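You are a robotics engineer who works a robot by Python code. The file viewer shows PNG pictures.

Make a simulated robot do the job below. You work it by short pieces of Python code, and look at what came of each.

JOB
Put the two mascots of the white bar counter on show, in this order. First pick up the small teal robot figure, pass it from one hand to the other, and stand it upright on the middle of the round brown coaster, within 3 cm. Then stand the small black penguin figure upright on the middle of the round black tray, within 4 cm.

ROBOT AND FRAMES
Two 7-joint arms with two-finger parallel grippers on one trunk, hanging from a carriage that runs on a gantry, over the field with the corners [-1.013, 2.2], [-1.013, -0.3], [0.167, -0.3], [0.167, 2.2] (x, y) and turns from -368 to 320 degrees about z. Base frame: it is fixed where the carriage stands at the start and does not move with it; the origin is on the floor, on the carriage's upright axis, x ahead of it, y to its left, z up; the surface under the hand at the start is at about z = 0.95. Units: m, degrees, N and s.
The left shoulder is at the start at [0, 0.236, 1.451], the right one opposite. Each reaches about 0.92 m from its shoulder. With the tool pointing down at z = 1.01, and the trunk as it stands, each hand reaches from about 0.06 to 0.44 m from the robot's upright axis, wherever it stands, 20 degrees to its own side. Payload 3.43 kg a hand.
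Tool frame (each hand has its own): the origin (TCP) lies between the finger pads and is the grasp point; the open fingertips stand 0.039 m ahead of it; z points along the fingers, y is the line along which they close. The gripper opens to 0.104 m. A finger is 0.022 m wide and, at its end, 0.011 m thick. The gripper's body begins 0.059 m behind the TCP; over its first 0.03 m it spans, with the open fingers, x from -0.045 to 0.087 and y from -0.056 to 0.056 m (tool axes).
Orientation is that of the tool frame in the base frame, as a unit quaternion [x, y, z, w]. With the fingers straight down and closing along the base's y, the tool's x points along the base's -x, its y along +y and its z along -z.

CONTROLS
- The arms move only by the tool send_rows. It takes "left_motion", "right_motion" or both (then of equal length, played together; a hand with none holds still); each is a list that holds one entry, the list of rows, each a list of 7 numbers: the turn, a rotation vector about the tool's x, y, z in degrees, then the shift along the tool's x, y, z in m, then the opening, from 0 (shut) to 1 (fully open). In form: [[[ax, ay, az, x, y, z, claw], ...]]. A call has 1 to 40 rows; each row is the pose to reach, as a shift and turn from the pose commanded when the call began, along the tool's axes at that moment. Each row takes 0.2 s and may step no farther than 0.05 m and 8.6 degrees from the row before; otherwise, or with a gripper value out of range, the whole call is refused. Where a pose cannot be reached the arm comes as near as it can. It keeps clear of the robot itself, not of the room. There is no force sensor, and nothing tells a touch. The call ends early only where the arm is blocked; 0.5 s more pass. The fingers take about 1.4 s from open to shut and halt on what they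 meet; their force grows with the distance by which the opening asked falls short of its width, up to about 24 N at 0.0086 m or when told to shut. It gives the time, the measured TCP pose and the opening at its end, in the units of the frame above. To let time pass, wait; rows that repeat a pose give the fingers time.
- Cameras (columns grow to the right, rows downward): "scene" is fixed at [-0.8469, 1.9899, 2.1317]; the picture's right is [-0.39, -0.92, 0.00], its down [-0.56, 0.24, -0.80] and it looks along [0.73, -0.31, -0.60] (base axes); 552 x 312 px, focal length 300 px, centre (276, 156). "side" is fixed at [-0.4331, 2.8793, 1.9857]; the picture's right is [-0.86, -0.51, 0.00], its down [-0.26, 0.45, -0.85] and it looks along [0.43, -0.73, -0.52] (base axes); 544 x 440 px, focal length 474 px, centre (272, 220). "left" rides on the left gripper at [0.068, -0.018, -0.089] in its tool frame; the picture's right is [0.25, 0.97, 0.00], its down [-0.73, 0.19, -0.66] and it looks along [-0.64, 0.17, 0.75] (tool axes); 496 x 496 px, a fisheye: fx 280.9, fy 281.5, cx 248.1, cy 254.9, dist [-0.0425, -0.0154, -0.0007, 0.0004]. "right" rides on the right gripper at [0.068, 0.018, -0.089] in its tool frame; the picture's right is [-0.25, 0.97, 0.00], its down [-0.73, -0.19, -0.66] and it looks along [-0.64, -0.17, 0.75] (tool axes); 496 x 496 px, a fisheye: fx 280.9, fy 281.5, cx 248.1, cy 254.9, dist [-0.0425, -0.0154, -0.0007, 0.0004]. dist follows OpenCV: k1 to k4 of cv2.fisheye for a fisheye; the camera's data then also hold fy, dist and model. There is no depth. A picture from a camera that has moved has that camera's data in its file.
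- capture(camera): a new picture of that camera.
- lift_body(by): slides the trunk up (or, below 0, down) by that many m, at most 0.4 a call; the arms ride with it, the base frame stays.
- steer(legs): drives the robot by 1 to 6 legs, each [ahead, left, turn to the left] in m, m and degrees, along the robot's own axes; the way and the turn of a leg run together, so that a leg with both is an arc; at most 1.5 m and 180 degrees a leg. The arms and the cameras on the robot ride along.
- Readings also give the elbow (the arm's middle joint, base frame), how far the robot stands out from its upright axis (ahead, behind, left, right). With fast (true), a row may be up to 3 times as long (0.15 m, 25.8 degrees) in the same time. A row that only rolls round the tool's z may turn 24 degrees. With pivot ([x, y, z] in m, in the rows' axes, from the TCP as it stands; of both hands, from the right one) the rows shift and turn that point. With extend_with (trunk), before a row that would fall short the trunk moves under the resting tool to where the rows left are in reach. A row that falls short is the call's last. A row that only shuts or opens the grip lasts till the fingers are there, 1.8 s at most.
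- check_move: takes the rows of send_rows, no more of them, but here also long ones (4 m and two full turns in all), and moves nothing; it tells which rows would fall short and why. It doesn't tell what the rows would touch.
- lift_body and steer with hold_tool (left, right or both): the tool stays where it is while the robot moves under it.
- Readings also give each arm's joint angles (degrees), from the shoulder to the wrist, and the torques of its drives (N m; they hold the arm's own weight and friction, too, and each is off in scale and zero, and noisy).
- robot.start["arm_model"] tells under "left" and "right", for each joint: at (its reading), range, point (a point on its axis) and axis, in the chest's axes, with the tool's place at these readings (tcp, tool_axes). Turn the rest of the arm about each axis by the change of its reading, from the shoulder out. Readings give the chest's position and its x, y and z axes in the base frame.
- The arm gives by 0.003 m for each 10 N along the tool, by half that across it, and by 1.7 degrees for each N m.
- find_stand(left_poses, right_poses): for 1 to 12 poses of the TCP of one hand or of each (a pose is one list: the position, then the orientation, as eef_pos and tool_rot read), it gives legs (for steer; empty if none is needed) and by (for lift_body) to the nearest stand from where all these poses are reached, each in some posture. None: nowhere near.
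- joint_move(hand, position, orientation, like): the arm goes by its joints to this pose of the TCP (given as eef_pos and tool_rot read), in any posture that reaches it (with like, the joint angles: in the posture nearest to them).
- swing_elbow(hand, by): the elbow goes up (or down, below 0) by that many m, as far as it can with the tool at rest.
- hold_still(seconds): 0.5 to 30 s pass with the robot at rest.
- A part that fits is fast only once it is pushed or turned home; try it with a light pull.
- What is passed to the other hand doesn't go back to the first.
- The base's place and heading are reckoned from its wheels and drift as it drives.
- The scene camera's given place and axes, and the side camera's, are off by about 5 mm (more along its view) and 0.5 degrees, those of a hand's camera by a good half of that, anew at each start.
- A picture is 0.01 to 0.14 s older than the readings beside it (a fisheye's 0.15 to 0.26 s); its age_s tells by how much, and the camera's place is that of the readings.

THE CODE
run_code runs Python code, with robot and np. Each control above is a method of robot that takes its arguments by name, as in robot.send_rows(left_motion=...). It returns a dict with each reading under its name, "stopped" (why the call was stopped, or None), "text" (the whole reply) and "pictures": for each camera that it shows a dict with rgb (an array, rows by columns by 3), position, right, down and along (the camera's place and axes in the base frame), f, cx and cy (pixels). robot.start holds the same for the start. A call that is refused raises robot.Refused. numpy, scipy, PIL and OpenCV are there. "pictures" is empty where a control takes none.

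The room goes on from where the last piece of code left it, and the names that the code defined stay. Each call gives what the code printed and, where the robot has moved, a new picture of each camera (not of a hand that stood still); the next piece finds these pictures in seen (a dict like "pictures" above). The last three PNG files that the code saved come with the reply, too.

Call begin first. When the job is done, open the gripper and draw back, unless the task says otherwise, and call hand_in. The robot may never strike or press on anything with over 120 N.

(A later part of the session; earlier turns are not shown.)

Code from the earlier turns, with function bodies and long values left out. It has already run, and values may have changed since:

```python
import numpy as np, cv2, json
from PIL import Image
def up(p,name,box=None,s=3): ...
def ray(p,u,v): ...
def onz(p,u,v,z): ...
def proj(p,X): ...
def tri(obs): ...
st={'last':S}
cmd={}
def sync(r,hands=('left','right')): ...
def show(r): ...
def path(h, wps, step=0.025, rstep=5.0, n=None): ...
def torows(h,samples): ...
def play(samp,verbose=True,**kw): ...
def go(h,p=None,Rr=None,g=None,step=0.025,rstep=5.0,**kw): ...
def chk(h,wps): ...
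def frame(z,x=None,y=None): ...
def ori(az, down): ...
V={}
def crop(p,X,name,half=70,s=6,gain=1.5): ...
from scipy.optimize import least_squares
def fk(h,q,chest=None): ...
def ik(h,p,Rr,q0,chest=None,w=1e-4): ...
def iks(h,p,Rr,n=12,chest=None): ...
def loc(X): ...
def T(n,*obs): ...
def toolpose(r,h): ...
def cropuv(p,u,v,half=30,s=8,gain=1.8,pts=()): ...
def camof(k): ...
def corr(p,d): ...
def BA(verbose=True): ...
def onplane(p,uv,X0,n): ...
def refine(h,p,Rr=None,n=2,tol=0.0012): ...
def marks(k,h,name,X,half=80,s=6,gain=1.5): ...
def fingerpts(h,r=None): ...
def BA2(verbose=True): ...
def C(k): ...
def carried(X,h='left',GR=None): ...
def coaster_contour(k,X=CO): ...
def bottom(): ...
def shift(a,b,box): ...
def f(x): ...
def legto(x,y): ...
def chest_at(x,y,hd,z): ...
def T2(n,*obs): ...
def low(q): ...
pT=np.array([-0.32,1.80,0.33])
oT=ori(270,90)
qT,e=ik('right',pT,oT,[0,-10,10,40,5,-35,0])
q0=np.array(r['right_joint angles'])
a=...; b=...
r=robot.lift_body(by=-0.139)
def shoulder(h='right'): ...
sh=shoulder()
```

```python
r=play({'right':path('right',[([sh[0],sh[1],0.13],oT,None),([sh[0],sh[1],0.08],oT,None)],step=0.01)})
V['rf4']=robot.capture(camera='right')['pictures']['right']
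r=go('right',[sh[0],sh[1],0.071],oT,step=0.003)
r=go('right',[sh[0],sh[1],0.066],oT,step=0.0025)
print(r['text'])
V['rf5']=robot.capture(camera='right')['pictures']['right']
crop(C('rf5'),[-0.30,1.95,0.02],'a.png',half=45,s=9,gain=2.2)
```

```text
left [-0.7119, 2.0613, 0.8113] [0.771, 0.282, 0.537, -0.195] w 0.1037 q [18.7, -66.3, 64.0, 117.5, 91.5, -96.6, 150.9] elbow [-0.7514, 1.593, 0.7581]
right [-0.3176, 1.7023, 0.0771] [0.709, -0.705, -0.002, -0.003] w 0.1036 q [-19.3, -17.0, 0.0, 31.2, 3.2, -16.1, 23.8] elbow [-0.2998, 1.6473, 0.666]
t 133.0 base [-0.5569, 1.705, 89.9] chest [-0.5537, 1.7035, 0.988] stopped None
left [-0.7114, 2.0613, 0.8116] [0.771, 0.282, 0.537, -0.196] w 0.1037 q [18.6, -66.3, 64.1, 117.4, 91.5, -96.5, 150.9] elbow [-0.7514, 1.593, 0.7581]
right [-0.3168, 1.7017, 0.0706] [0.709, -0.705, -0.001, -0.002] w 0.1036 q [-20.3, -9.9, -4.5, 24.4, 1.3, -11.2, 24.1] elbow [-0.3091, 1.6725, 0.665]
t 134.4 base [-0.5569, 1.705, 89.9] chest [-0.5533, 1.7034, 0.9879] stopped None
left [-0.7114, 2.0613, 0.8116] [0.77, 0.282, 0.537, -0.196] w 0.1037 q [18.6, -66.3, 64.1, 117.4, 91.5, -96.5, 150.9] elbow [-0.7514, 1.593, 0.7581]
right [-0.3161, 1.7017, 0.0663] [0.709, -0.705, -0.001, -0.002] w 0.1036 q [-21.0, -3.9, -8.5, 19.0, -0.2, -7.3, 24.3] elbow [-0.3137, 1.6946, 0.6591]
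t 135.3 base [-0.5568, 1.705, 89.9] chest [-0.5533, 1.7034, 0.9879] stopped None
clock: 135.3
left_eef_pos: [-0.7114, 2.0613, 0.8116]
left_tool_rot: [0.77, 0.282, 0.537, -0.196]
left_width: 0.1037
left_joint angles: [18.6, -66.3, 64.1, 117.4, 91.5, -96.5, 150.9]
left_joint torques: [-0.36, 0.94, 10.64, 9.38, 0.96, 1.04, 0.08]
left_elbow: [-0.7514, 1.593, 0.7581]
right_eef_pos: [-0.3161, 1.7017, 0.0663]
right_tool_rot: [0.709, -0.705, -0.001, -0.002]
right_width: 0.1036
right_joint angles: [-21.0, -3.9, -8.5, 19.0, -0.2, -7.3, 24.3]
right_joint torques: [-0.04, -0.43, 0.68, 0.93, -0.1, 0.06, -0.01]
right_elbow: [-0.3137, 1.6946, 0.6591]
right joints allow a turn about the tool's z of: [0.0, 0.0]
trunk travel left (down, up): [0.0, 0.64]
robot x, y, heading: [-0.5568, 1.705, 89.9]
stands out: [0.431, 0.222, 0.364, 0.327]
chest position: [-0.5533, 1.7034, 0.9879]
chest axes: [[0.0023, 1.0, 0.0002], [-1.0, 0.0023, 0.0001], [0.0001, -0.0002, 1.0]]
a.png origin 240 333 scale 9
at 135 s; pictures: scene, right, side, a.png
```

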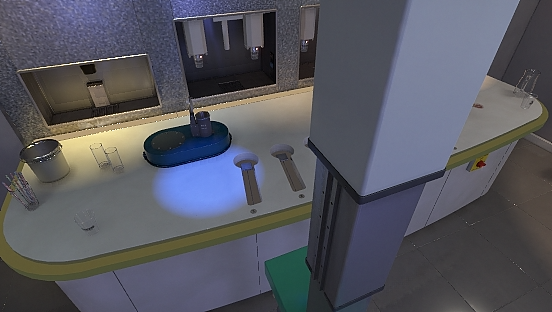

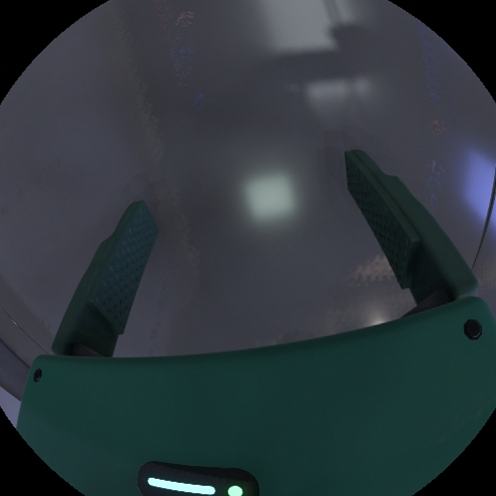

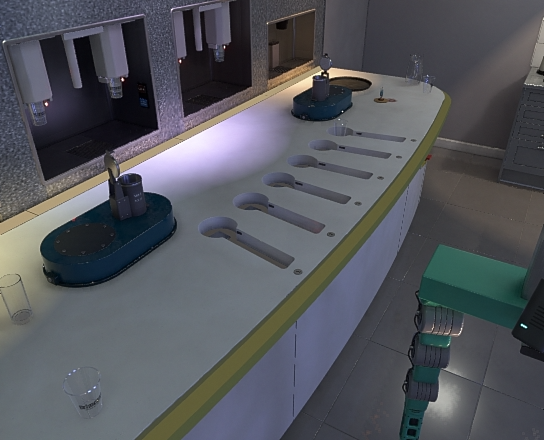

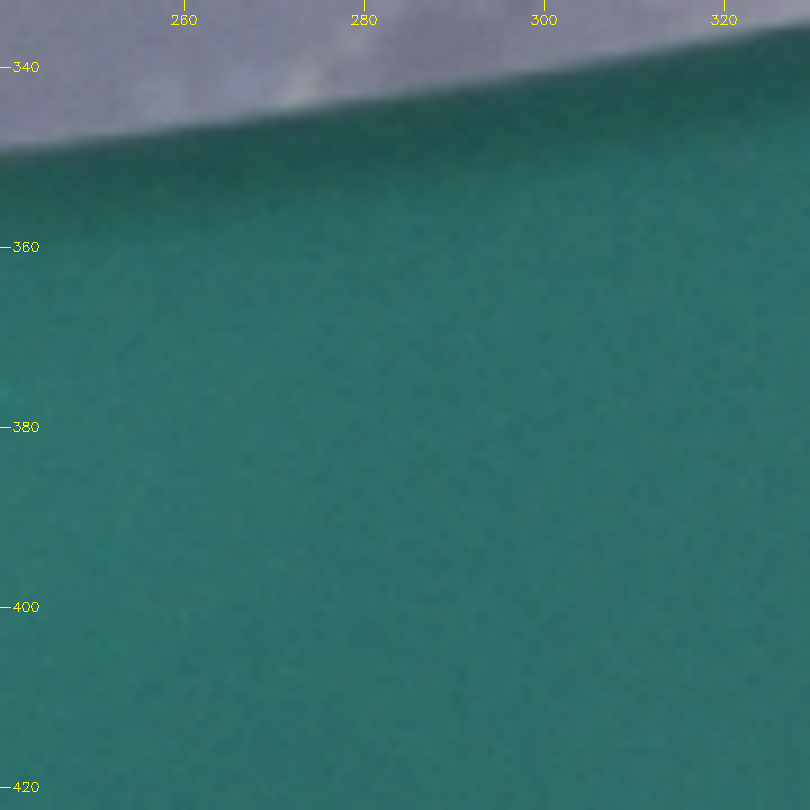

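```python
def T3(n,*obs):
    X,e=tri([(C(k),*q) for k,q in obs]); print(n,X,np.round(e,4)); return X
bk=onz(C('rf3'),276,232.3,.044); f1=onz(C('rf3'),245,268.7,.043); f2=onz(C('rf3'),256,277.3,.043)
ft=(f1+f2)/2; print(bk,f1,f2,np.degrees(np.arctan2(*(bk-ft)[1::-1])))
r=go('right',[sh[0],sh[1],0.125],oT,step=0.01,verbose=False)
bx,by,bh=st['last']['robot x, y, heading']
r=robot.steer(legs=[legto(bx+(ft[0]-sh[0]),by+(ft[1]-0.08-sh[1]))]); sync(r); show(r)
V['rf6']=robot.capture(camera='right')['pictures']['right']
crop(C('rf6'),(ft+bk)/2,'a.png',half=65,s=7,gain=2.2)
```

```text
[-0.3228  1.9101  0.044 ] [-0.2777  1.953   0.043 ] [-0.2867  1.9701  0.043 ] -128.19533518428253
left [-0.6784, 2.2422, 0.8116] [0.77, 0.283, 0.537, -0.196] w 0.1037 q [18.6, -66.3, 64.2, 117.5, 91.5, -96.7, 151.1] elbow [-0.7182, 1.7738, 0.7559]
right [-0.2832, 1.8813, 0.1242] [0.708, -0.706, 0.001, -0.001] w 0.1036 q [-31.4, -32.7, 2.0, 57.6, 7.5, -31.1, 39.4] elbow [-0.2104, 1.7652, 0.692]
t 139.1 base [-0.522, 1.8894, 89.9] chest [-0.5195, 1.8841, 0.9862] stopped None
a.png origin 226 154 scale 7
at 139 s; pictures: scene, right, left, side, a.png
```

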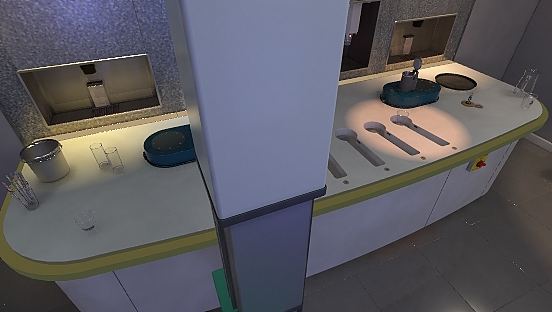

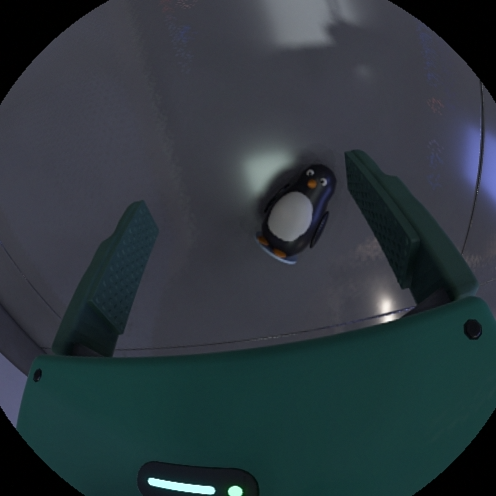

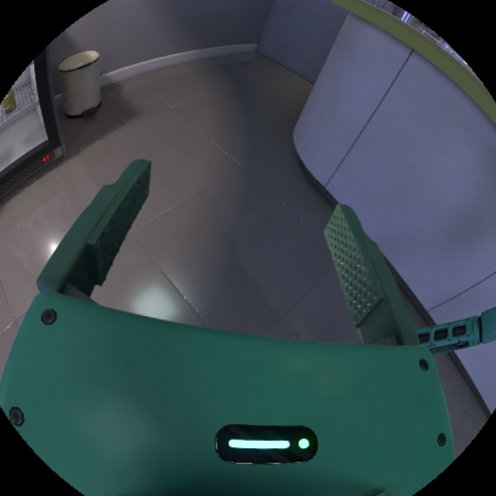

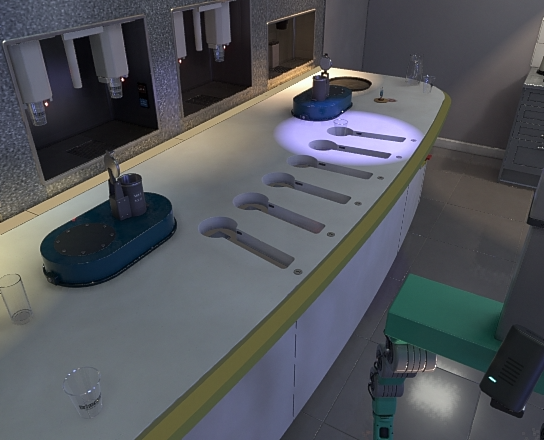

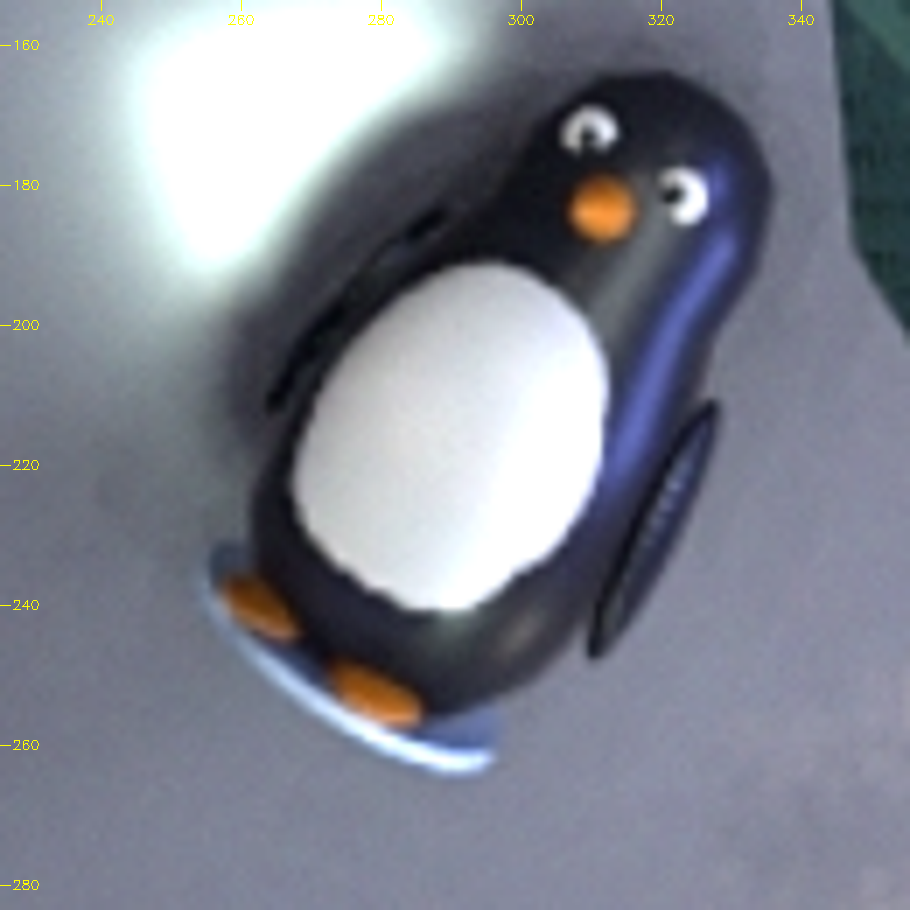

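```python
f1=onz(C('rf6'),262.5,240.5,.043); f2=onz(C('rf6'),279.5,253,.043); bk=onz(C('rf6'),311.7,183.3,.044); ft=(f1+f2)/2
print(ft,bk,np.degrees(np.arctan2(*(bk-ft)[1::-1])))
ax=(bk-ft)*[1,1,0];ax/=np.linalg.norm(ax); P0=ft-0.007*ax
sh=shoulder(); bx,by,bh=st['last']['robot x, y, heading']
r=robot.steer(legs=[legto(bx+(P0[0]-sh[0]),by+(P0[1]-sh[1]))]); sync(r); print(shoulder(),P0)
AX=np.degrees(np.arctan2(ax[1],ax[0])); oW=ori(AX+90,90); side=np.array([-ax[1],ax[0],0])
print(oW.as_matrix())
tg=np.r_[(P0+0.05*ax)[:2],0.12]
t=chk('right',[(tg,oW)]);print(t)
if t.startswith('every'):
    r=go('right',tg,oW,step=0.01,rstep=3)
    V['rf7']=robot.capture(camera='right')['pictures']['right']
    crop(C('rf7'),(ft+bk)/2,'a.png',half=70,s=7,gain=2.2)
```

```text
[-0.2833  1.9583  0.043 ] [-0.3212  1.9098  0.044 ] -127.97794582454188
[-0.2798  1.9609  0.9853] [-0.279   1.9639  0.043 ]
[[ 0.7882 -0.6154  0.    ]
 [-0.6154 -0.7882 -0.    ]
 [ 0.     -0.     -1.    ]]
every row is in reach
left [-0.6735, 2.3204, 0.811] [0.77, 0.283, 0.537, -0.196] w 0.1037 q [18.6, -66.3, 64.2, 117.5, 91.5, -96.6, 151.1] elbow [-0.7146, 1.8527, 0.7562]
right [-0.3085, 1.9265, 0.12] [0.945, -0.327, -0.002, 0.0] w 0.1036 q [39.7, -34.6, -0.1, 56.7, 6.9, -25.6, -85.6] elbow [-0.3756, 1.8438, 0.6975]
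t 146.2 base [-0.5165, 1.9649, 89.9] chest [-0.5152, 1.9628, 0.9855] stopped None
a.png origin 160 96 scale 7
at 146 s; pictures: scene, right, left, side, a.png
```

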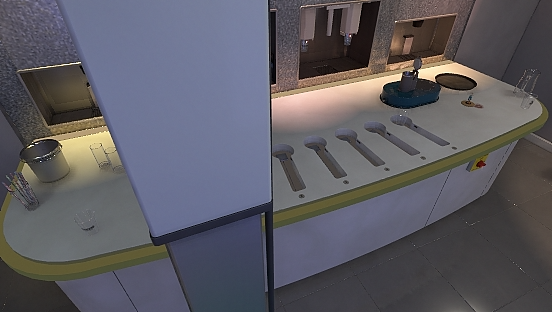

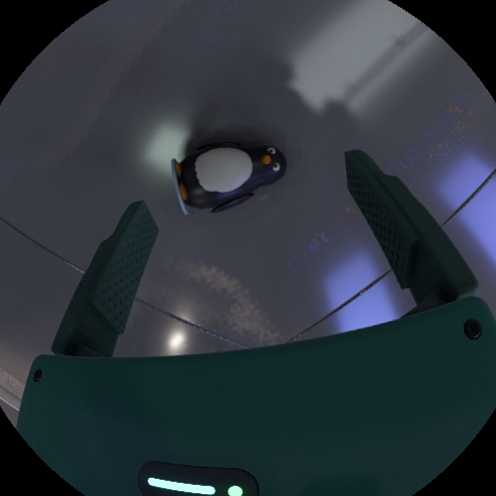

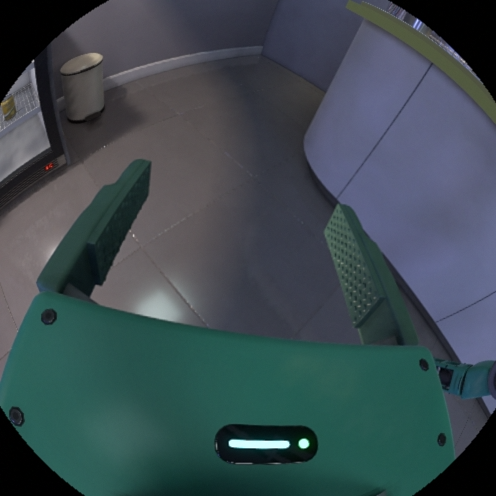

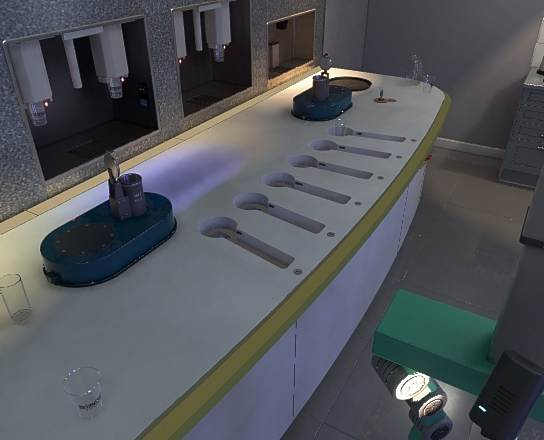

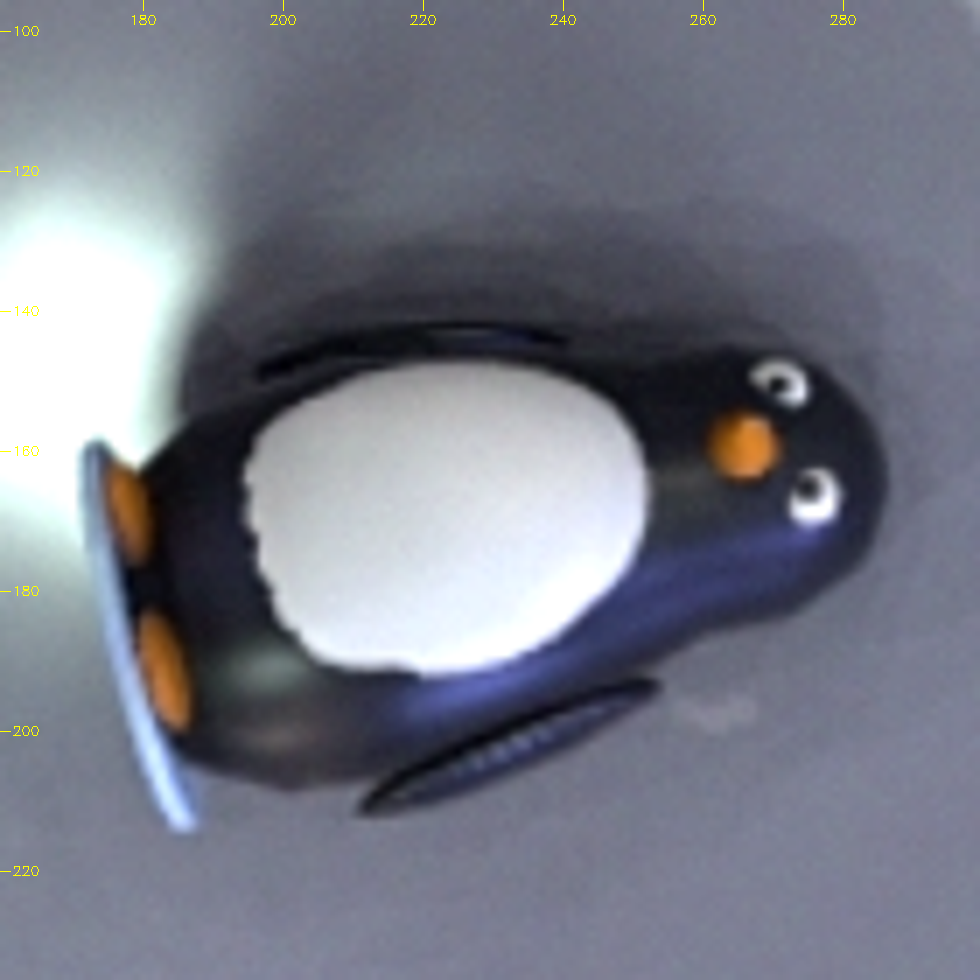

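```python
xw=oW.apply([1,0,0])
r=go('right',np.r_[(P0+0.05*ax+0.085*xw)[:2],0.095],oW,step=0.01)
V['rf8']=robot.capture(camera='right')['pictures']['right']
crop(C('rf8'),(ft+bk)/2,'a.png',half=70,s=7,gain=2.2)
r=play({'right':path('right',[(np.r_[(P0+0.06*ax+0.04*xw)[:2],0.11],oW,None),(np.r_[(P0+0.06*ax-0.04*xw)[:2],0.11],oW,None)],step=0.01)})
V['rf9']=robot.capture(camera='right')['pictures']['right']
crop(C('rf9'),(ft+bk)/2,'b.png',half=80,s=6,gain=2.2)
```

```text
left [-0.6735, 2.3205, 0.811] [0.77, 0.283, 0.537, -0.196] w 0.1037 q [18.6, -66.3, 64.2, 117.5, 91.5, -96.6, 151.1] elbow [-0.7146, 1.8527, 0.7562]
right [-0.2427, 1.8758, 0.0979] [0.945, -0.327, -0.002, 0.0] w 0.1036 q [-23.1, -28.5, -4.5, 44.5, 4.1, -13.1, -26.3] elbow [-0.2255, 1.8382, 0.6866]
t 148.5 base [-0.5165, 1.9649, 89.9] chest [-0.5152, 1.9628, 0.9855] stopped None
a.png origin 192 212 scale 7
left [-0.6737, 2.3208, 0.811] [0.77, 0.283, 0.537, -0.196] w 0.1037 q [18.6, -66.3, 64.2, 117.5, 91.5, -96.6, 151.0] elbow [-0.7147, 1.8518, 0.7583]
right [-0.3476, 1.9442, 0.1118] [0.945, -0.326, -0.002, 0.0] w 0.1036 q [74.1, -32.8, -2.3, 52.9, 5.3, -20.7, -121.0] elbow [-0.4227, 1.9192, 0.6957]
t 151.5 base [-0.5165, 1.9649, 89.9] chest [-0.5154, 1.9631, 0.9855] stopped None
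b.png origin 109 36 scale 6
at 151 s; pictures: scene, right, side, a.png, b.png
```

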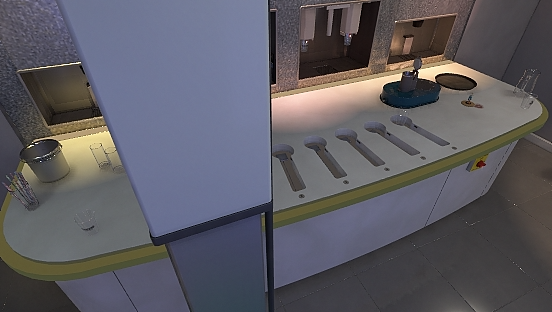

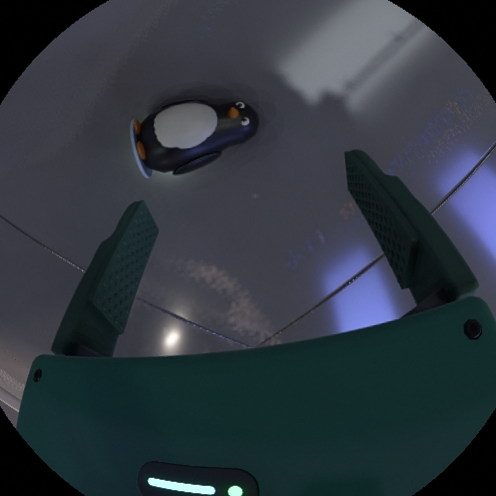

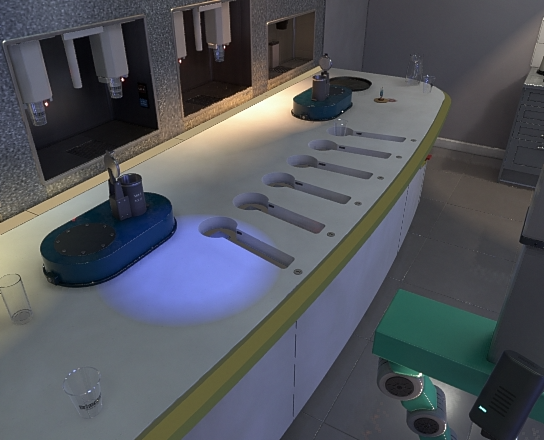

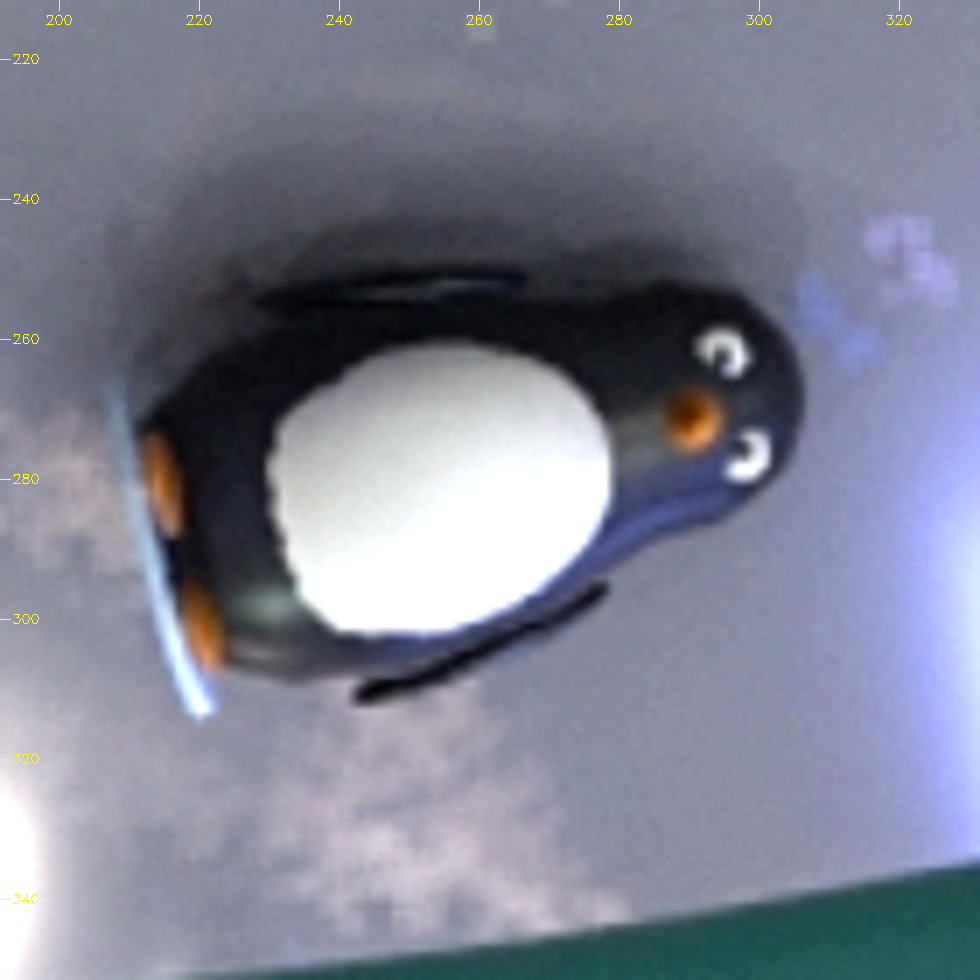

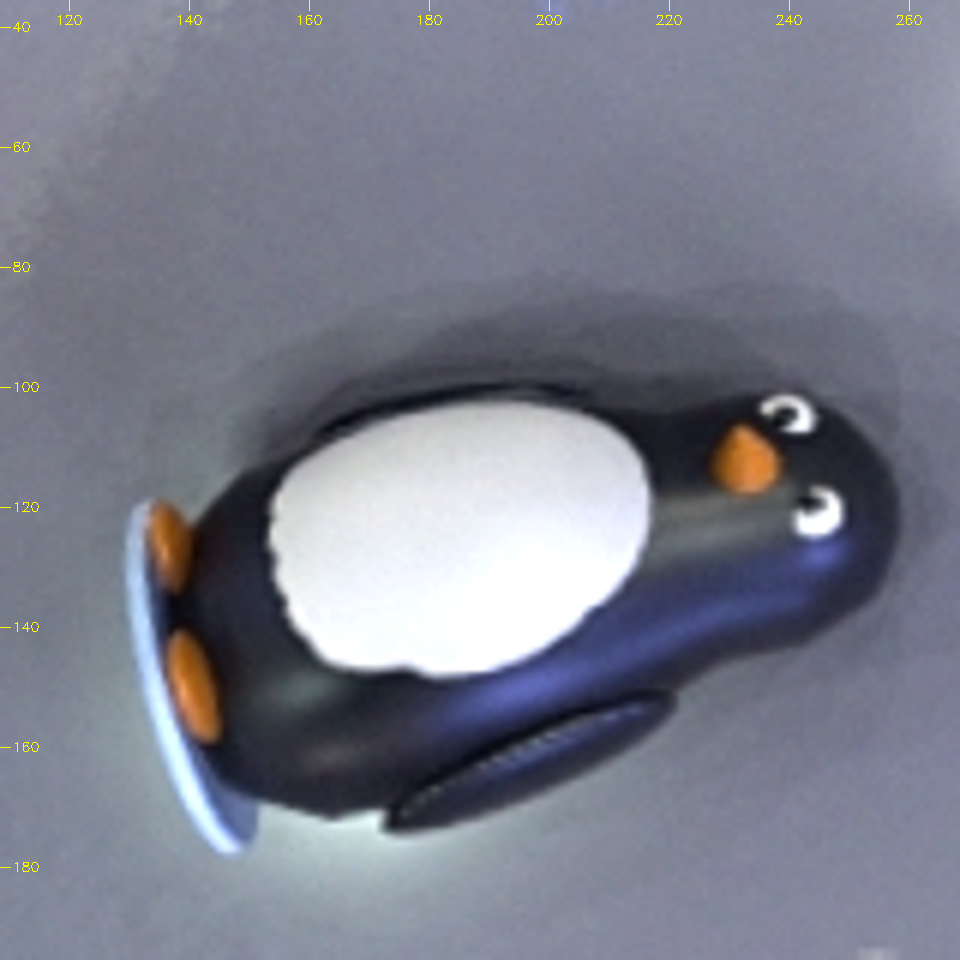

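```python
def T4(n,*obs):
    X,e=tri([(C(k),*q) for k,q in obs]); d=X-P0; print(n,X,'s,lat,z',np.round([d@ax,d@xw,X[2]],4),np.round(e,4)); return X
Q={}
Q['pupA']=T4('pupil near',('rf7',(270.8,150.5)),('rf8',(294.7,263)),('rf9',(239.5,105)))
Q['pupB']=T4('pupil far',('rf7',(275.3,165.3)),('rf8',(298,276)),('rf9',(244.3,119.5)))
Q['beak']=T4('beak tip',('rf7',(265,157)),('rf8',(289.7,271)),('rf9',(232,107)))
Q['fA']=T4('foot near',('rf7',(178,169)),('rf8',(214.7,280.7)),('rf9',(136.3,126.5)))
Q['fB']=T4('foot far',('rf7',(183.3,191.3)),('rf8',(220.5,301)),('rf9',(140.7,150)))
Q['w1']=T4('wing far low',('rf7',(211,211.3)),('rf8',(242.5,311)),('rf9',(172.5,173)))
Q['w2']=T4('wing far top',('rf7',(253.7,193.5)),('rf8',(278,295.5)),('rf9',(221,152.5)))
Q['w3']=T4('wing near low',('rf7',(196.5,149)),('rf8',(228,254.7)))
Q['w4']=T4('wing near top',('rf7',(240.5,144.3)),('rf8',(267,251.3)))
Q['hd']=T4('head',('rf7',(267.3,165)),('rf8',(289,269)),('rf9',(238,122)))
Q['dot']=T4('floor speck',('rf7',(262,197.3)),('rf9',(254.7,196)))
```

```text
pupil near [-0.3222  1.9155  0.0255] s,lat,z [ 0.0647 -0.0043  0.0255] [0.0016 0.0008 0.0011]
pupil far [-0.3296  1.9204  0.0317] s,lat,z [ 0.0654 -0.0131  0.0317] [0.0014 0.0008 0.001 ]
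beak tip [-0.319   1.9186  0.034 ] s,lat,z [ 0.0603 -0.0037  0.034 ] [0.0005 0.001  0.0009]
foot near [-0.2767  1.9583  0.038 ] s,lat,z [0.003  0.0053 0.038 ] [0.0008 0.0007 0.0007]
foot far [-0.2878  1.9659  0.0473] s,lat,z [ 0.0038 -0.0082  0.0473] [0.0012 0.0009 0.001 ]
wing far low [-0.3125  1.9708  0.0428] s,lat,z [ 0.0151 -0.0306  0.0428] [0.0011 0.0008 0.0008]
wing far top [-0.3308  1.9458  0.0336] s,lat,z [ 0.0461 -0.0297  0.0336] [0.0012 0.0009 0.0009]
wing near low [-0.28    1.9471  0.0165] s,lat,z [0.0138 0.0095 0.0165] [0.0004 0.0004]
wing near top [-0.3038  1.9265  0.0149] s,lat,z [0.0447 0.0035 0.0149] [0.0005 0.0005]
head [-0.3292  1.9274  0.0181] s,lat,z [ 0.0596 -0.017   0.0181] [0.0011 0.0013 0.001 ]
floor speck [-0.5828  2.2073 -0.5791] s,lat,z [-0.005  -0.3892 -0.5791] [0.0117 0.0117]
at 151 s; pictures: none, as the robot has not moved
```

```python
def circ(name,obs):
    L=[]
    for k,q in obs:
        o,d=ray(C(k),*q); o2=np.array([(o-P0)@xw,o[2]]); d2=np.array([d@xw,d[2]]); L.append((o,d,o2,d2/np.linalg.norm(d2),np.linalg.norm(d2)))
    f=lambda x:[1000*(abs((x[0]-o2[0])*d2[1]-(x[1]-o2[1])*d2[0])-x[2]) for _,_,o2,d2,_ in L]
    s=least_squares(f,[-.012,.025,.02],x_scale=.01)
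    ss=[((o+d*((s.x[:2]-o2)@d2)/n)-P0)@ax for o,d,o2,d2,n in L]
    print(name,'lat,z,r',s.x,'res',np.round(s.fun,1),'s',np.round(ss,3))
circ('disc',[('rf7',(173.5,158.3)),('rf7',(186,214.3)),('rf8',(208,263)),('rf8',(220,314.3)),('rf9',(133.5,119)),('rf9',(147.5,178))])
circ('body',[('rf7',(201,208.5)),('rf7',(193,153)),('rf8',(235,309)),('rf8',(226,261)),('rf9',(164,172)),('rf9',(155,112))])
circ('head',[('rf7',(266,145)),('rf7',(272,184)),('rf8',(287,251.7)),('rf8',(293,286.5)),('rf9',(236,101)),('rf9',(241,142.5))])
for k,n in(('rf7','a.png'),('rf8','b.png'),('rf9','c.png')):
    c=proj(C(k),P0*[1,1,0]+0.038*ax-0.012*xw+[0,0,.025]); p=dict(V[k]); p['rgb']=np.clip((V[k]['rgb']/255.)**0.6*255*1.3,0,255)
    Image.fromarray(cropuv(p,c[0],c[1],72,7,1.0)).save(n)
```

```text
disc lat,z,r [-0.0106  0.031   0.0211] res [ 0.8 -1.2  0.2  1.  -1.1  0.3] s [-0.002 -0.004 -0.005 -0.003 -0.    -0.004]
body lat,z,r [-0.0112  0.0295  0.02  ] res [-1.3  1.4  0.4 -0.5  1.  -1. ] s [0.008 0.013 0.01  0.01  0.008 0.014]
head lat,z,r [-0.0166  0.019   0.0144] res [ 1.2 -1.  -0.1  0.7 -1.2  0.3] s [0.063 0.06  0.06  0.059 0.063 0.059]
at 151 s; pictures: a.png, b.png, c.png
```

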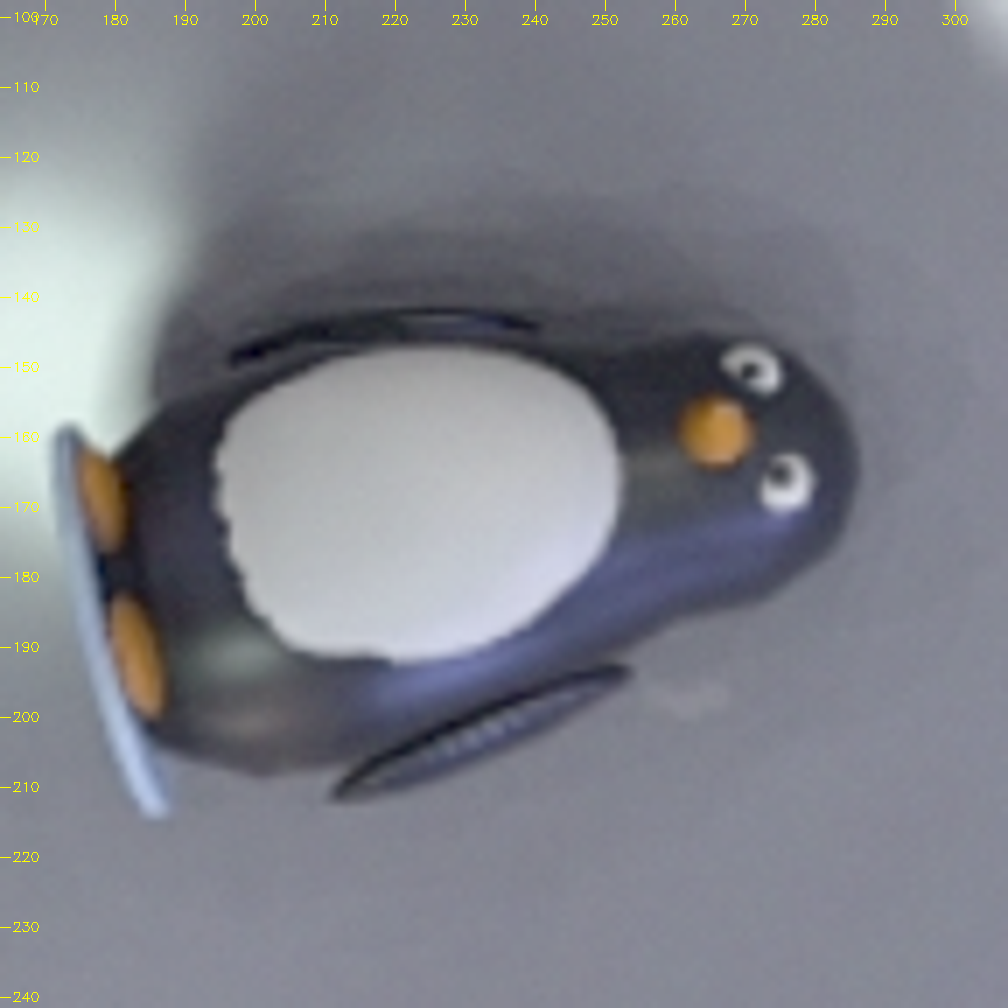

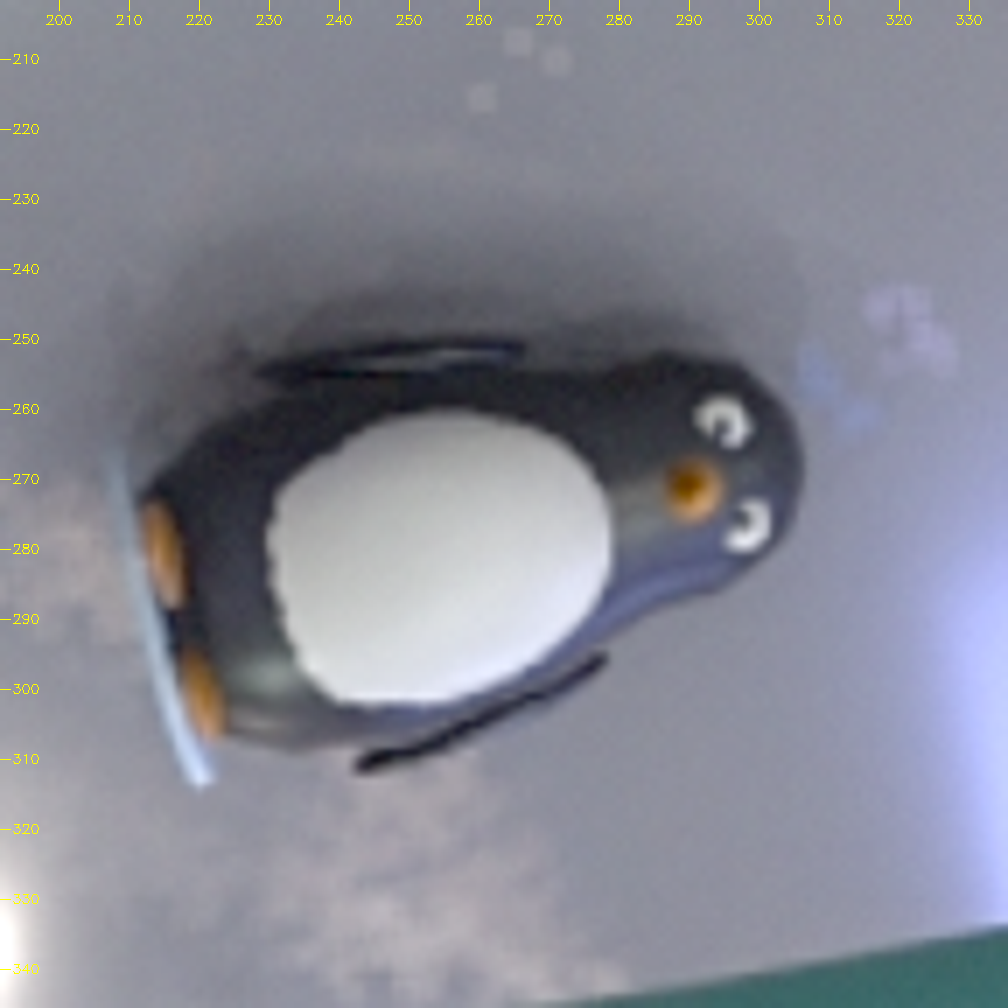

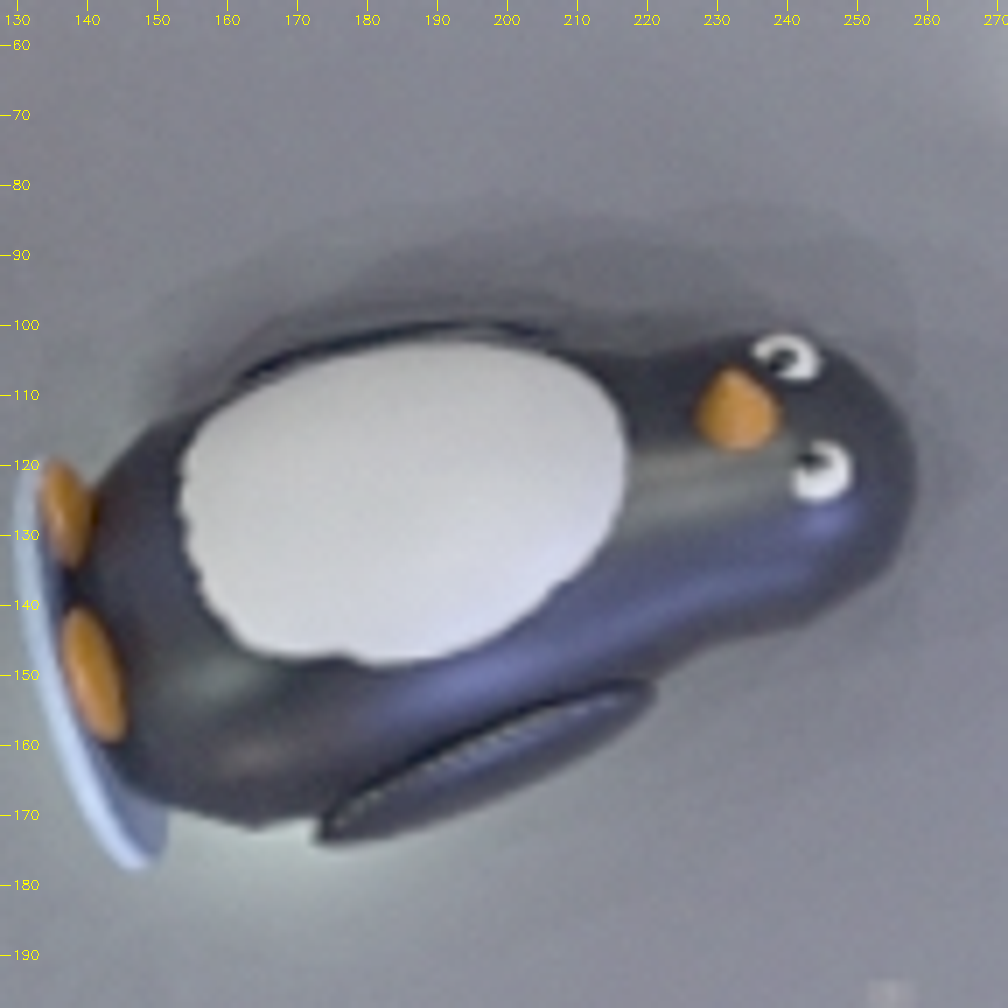

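```python
D0=(P0-0.003*ax-0.0106*xw)*[1,1,0]
AX2=AX-5.6; a2=np.array([np.cos(np.radians(AX2)),np.sin(np.radians(AX2)),0]); oW2=ori(AX2+90,90); x2=oW2.apply([1,0,0])
def tcp_for(sf,zf,lat=0.0): return D0+(sf+0.0528)*a2+lat*x2+[0,0,zf+0.038]
def fing():
    p,Rr=toolpose(st['last'],'right'); X=p+Rr.apply([0,-.0528,.038]); return np.round([(X-D0)@a2,(X-D0)@x2,X[2]],4)
print(D0,shoulder(),(shoulder()-D0)@a2,(shoulder()-D0)@x2)
wps=[(tcp_for(0.010,0.060,.001),oW2),(tcp_for(0.0,0.045),oW2),(tcp_for(-0.033,0.030),oW2),(tcp_for(-0.06,0.032),oW2)]
print(chk('right',wps))
r=go('right',tcp_for(0.010,0.068,.001),oW2,step=0.008,rstep=2,verbose=False)
r=go('right',tcp_for(0.010,0.060,.001),oW2,step=0.004,verbose=False); refine('right',tcp_for(0.010,0.060,.001)); show(st['last']); print(fing())
V['rf10']=robot.capture(camera='right')['pictures']['right']
def bright(p,name,c,half=85,s=6,pts=()):
    q=dict(p); q['rgb']=np.clip((p['rgb']/255.)**0.6*255*1.3,0,255); a=cropuv(q,c[0],c[1],half,s,1.0,pts)
    if name: Image.fromarray(a).save(name)
    return a
bright(V['rf10'],'a.png',(195,205),pts=[proj(C('rf10'),Q[n]) for n in Q if n!='dot']);
```

```text
[-0.2855  1.9727  0.    ] [-0.2795  1.9629  0.9855] 0.002993765508171109 0.011194478445173907
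right hand would fall short: row 4 (row 4: joint 1 at its end (1 is at the shoulder); short by 0.017 m and 0.0 degrees; another posture of the arm reaches the last pose; with extend_with the robot looks for a place from which the rows are in reach)
right err [ 0.0001 -0.0011 -0.0012]
left [-0.6733, 2.3206, 0.811] [0.77, 0.283, 0.538, -0.196] w 0.1037 q [18.6, -66.3, 64.2, 117.5, 91.5, -96.6, 151.1] elbow [-0.712, 1.8524, 0.7589]
right [-0.328, 1.9255, 0.0968] [0.93, -0.369, -0.001, -0.001] w 0.1036 q [53.0, -27.5, -3.5, 46.6, 5.1, -18.0, -95.8] elbow [-0.3776, 1.8843, 0.6861]
t 155.1 base [-0.5165, 1.9649, 89.9] chest [-0.515, 1.963, 0.9855] stopped None
[0.0107 0.0014 0.0589]
at 155 s; pictures: scene, right, side, a.png
```

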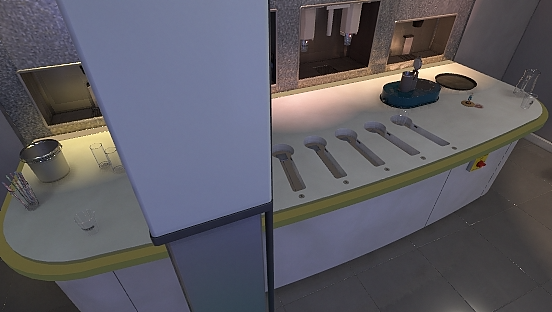

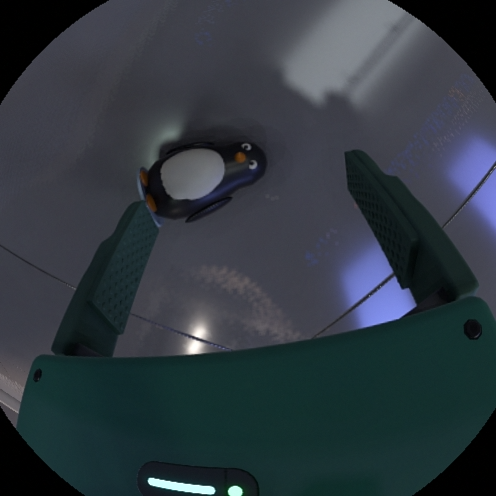

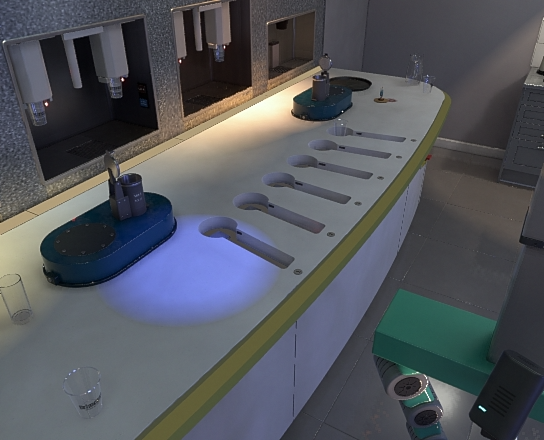

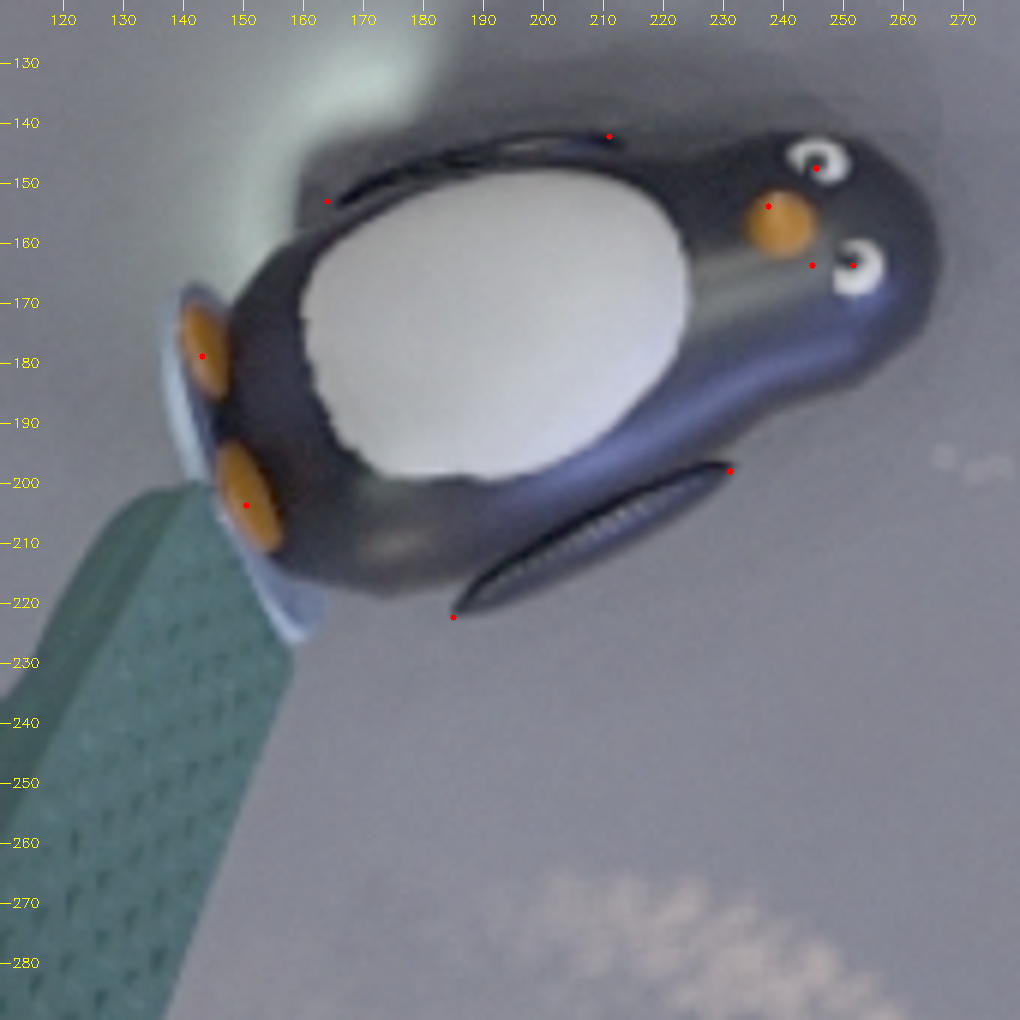

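```python
r=go('right',tcp_for(0.010,0.072,.001),oW2,step=0.005,verbose=False)
sh=shoulder(); d=(D0-0.014*a2)-sh; bx,by,bh=st['last']['robot x, y, heading']
r=robot.steer(legs=[legto(bx+d[0],by+d[1])]); sync(r)
print((shoulder()-D0)@a2,(shoulder()-D0)@x2,r['robot x, y, heading'],r['trunk travel left (down, up)'])
r=go('right',tcp_for(0.010,0.066,.001),oW2,step=0.005,verbose=False)
r=go('right',tcp_for(0.010,0.060,.001),oW2,step=0.003,verbose=False); refine('right',tcp_for(0.010,0.060,.001)); show(st['last']); print(fing())
V['rf11']=robot.capture(camera='right')['pictures']['right']
bright(V['rf11'],'a.png',(195,205),pts=[proj(C('rf11'),Q[n]) for n in Q if n!='dot']);
print(chk('right',[(tcp_for(0.0,0.045),oW2),(tcp_for(-0.033,0.030),oW2),(tcp_for(-0.055,0.032),oW2)]))
```

```text
-0.013121320169722145 0.0002773353392988578 [-0.5153, 1.982, 90.2] [0.001, 0.641]
right err [ 0.0007 -0.0004  0.0006]
left [-0.67, 2.3402, 0.8117] [0.77, 0.283, 0.537, -0.196] w 0.1037 q [18.6, -66.3, 64.2, 117.5, 91.5, -96.6, 151.1] elbow [-0.7097, 1.8757, 0.7565]
right [-0.3274, 1.9262, 0.0986] [0.93, -0.369, -0.002, -0.001] w 0.1036 q [42.5, -28.3, -3.9, 46.1, 4.7, -16.1, -85.9] elbow [-0.3646, 1.8883, 0.6879]
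t 160.8 base [-0.5153, 1.982, 90.2] chest [-0.5111, 1.9826, 0.986] stopped None
[0.0098 0.0013 0.0606]
every row is in reach
at 161 s; pictures: scene, left, side, a.png
```

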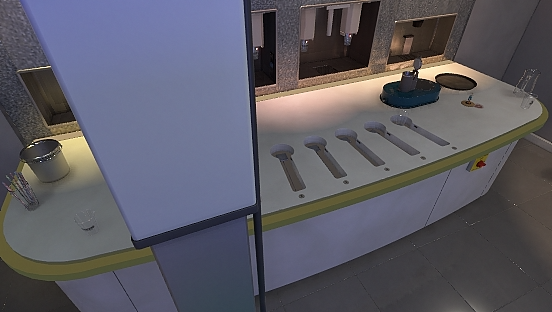

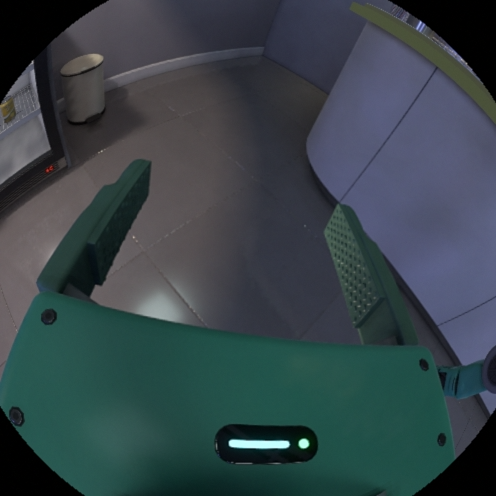

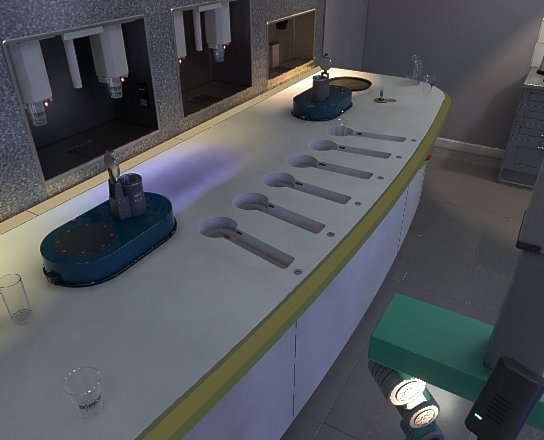

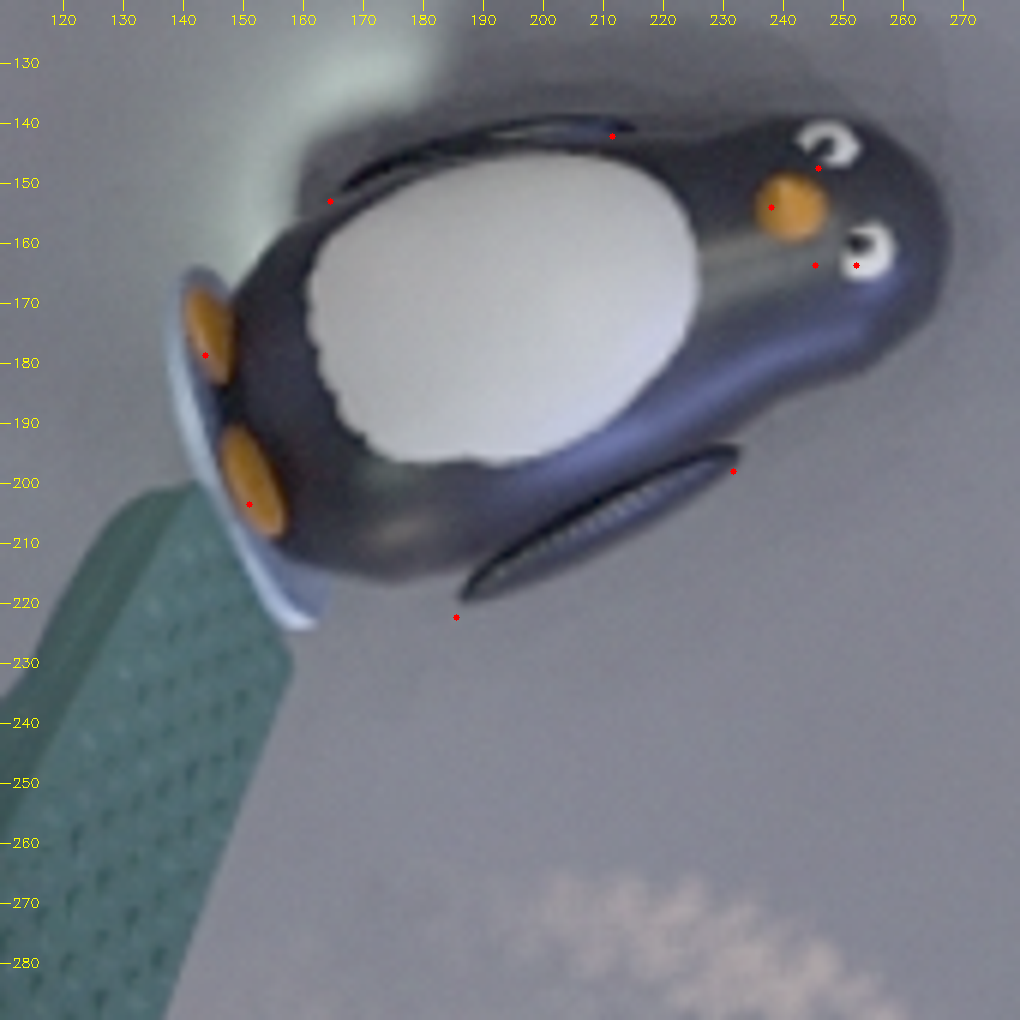

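```python
def nudge(ds=0,dl=0,dz=0,n=2):
    return play({'right':path('right',[(cmd['right']['p']+ds*a2+dl*x2+[0,0,dz],None,None)],n=n)},verbose=False)
def blobs(p):
    im=p['rgb'].astype(float); m=((im[...,0]-im[...,2])>25)&(im[...,0]>1.35*im[...,2])&(im[...,0]>1.15*im[...,1])
    m[:, :100]=0; m[300:]=0; m[:,345:]=0
    n,lab,stt,c=cv2.connectedComponentsWithStats(m.astype(np.uint8)); o=[(round(c[i][0],1),round(c[i][1],1),int(stt[i,4])) for i in range(1,n) if stt[i,4]>12]
    return sorted(o)
def snap(): return robot.capture(camera='right')['pictures']['right']
print(blobs(V['rf11']))
tiles=[]
for ds,dl,dz in((0,.001,-.003),(0,0,-.002),(0,0,-.002),(0,0,-.002)):
    r=nudge(ds,dl,dz); im=snap(); print(fing(),[tuple(map(float,b)) for b in blobs(im)],r['right_joint torques']); tiles.append(bright(im,None,(200,190),half=75,s=4))
Image.fromarray(np.vstack([np.hstack(tiles[:2]),np.hstack(tiles[2:])])).save('a.png')
```

```text
[(np.float64(144.2), np.float64(174.6), 60), (np.float64(151.7), np.float64(200.5), 89), (np.float64(241.6), np.float64(154.4), 92)]
[0.0086 0.0016 0.0565] [(143.2, 177.1, 68.0), (150.8, 202.8, 92.0), (241.8, 156.2, 98.0)] [0.15, -6.54, -0.5, 2.1, -0.04, -0.07, 0.03]
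[0.0098 0.002  0.0546] [(143.0, 181.1, 70.0), (150.7, 206.9, 92.0), (242.1, 160.1, 98.0)] [0.33, -5.44, -0.81, 2.04, -0.2, 0.11, 0.0]
[0.0087 0.0009 0.053 ] [(143.1, 181.5, 71.0), (151.0, 207.8, 89.0), (243.1, 160.6, 101.0)] [-0.39, -5.95, -0.92, 1.66, -0.17, 0.04, 0.05]
[0.0093 0.0016 0.0507] [(142.5, 183.7, 66.0), (151.2, 209.7, 64.0), (243.6, 162.3, 98.0)] [0.22, -5.88, -0.59, 1.95, -0.13, -0.06, 0.07]
at 164 s; pictures: scene, right, side, a.png
```

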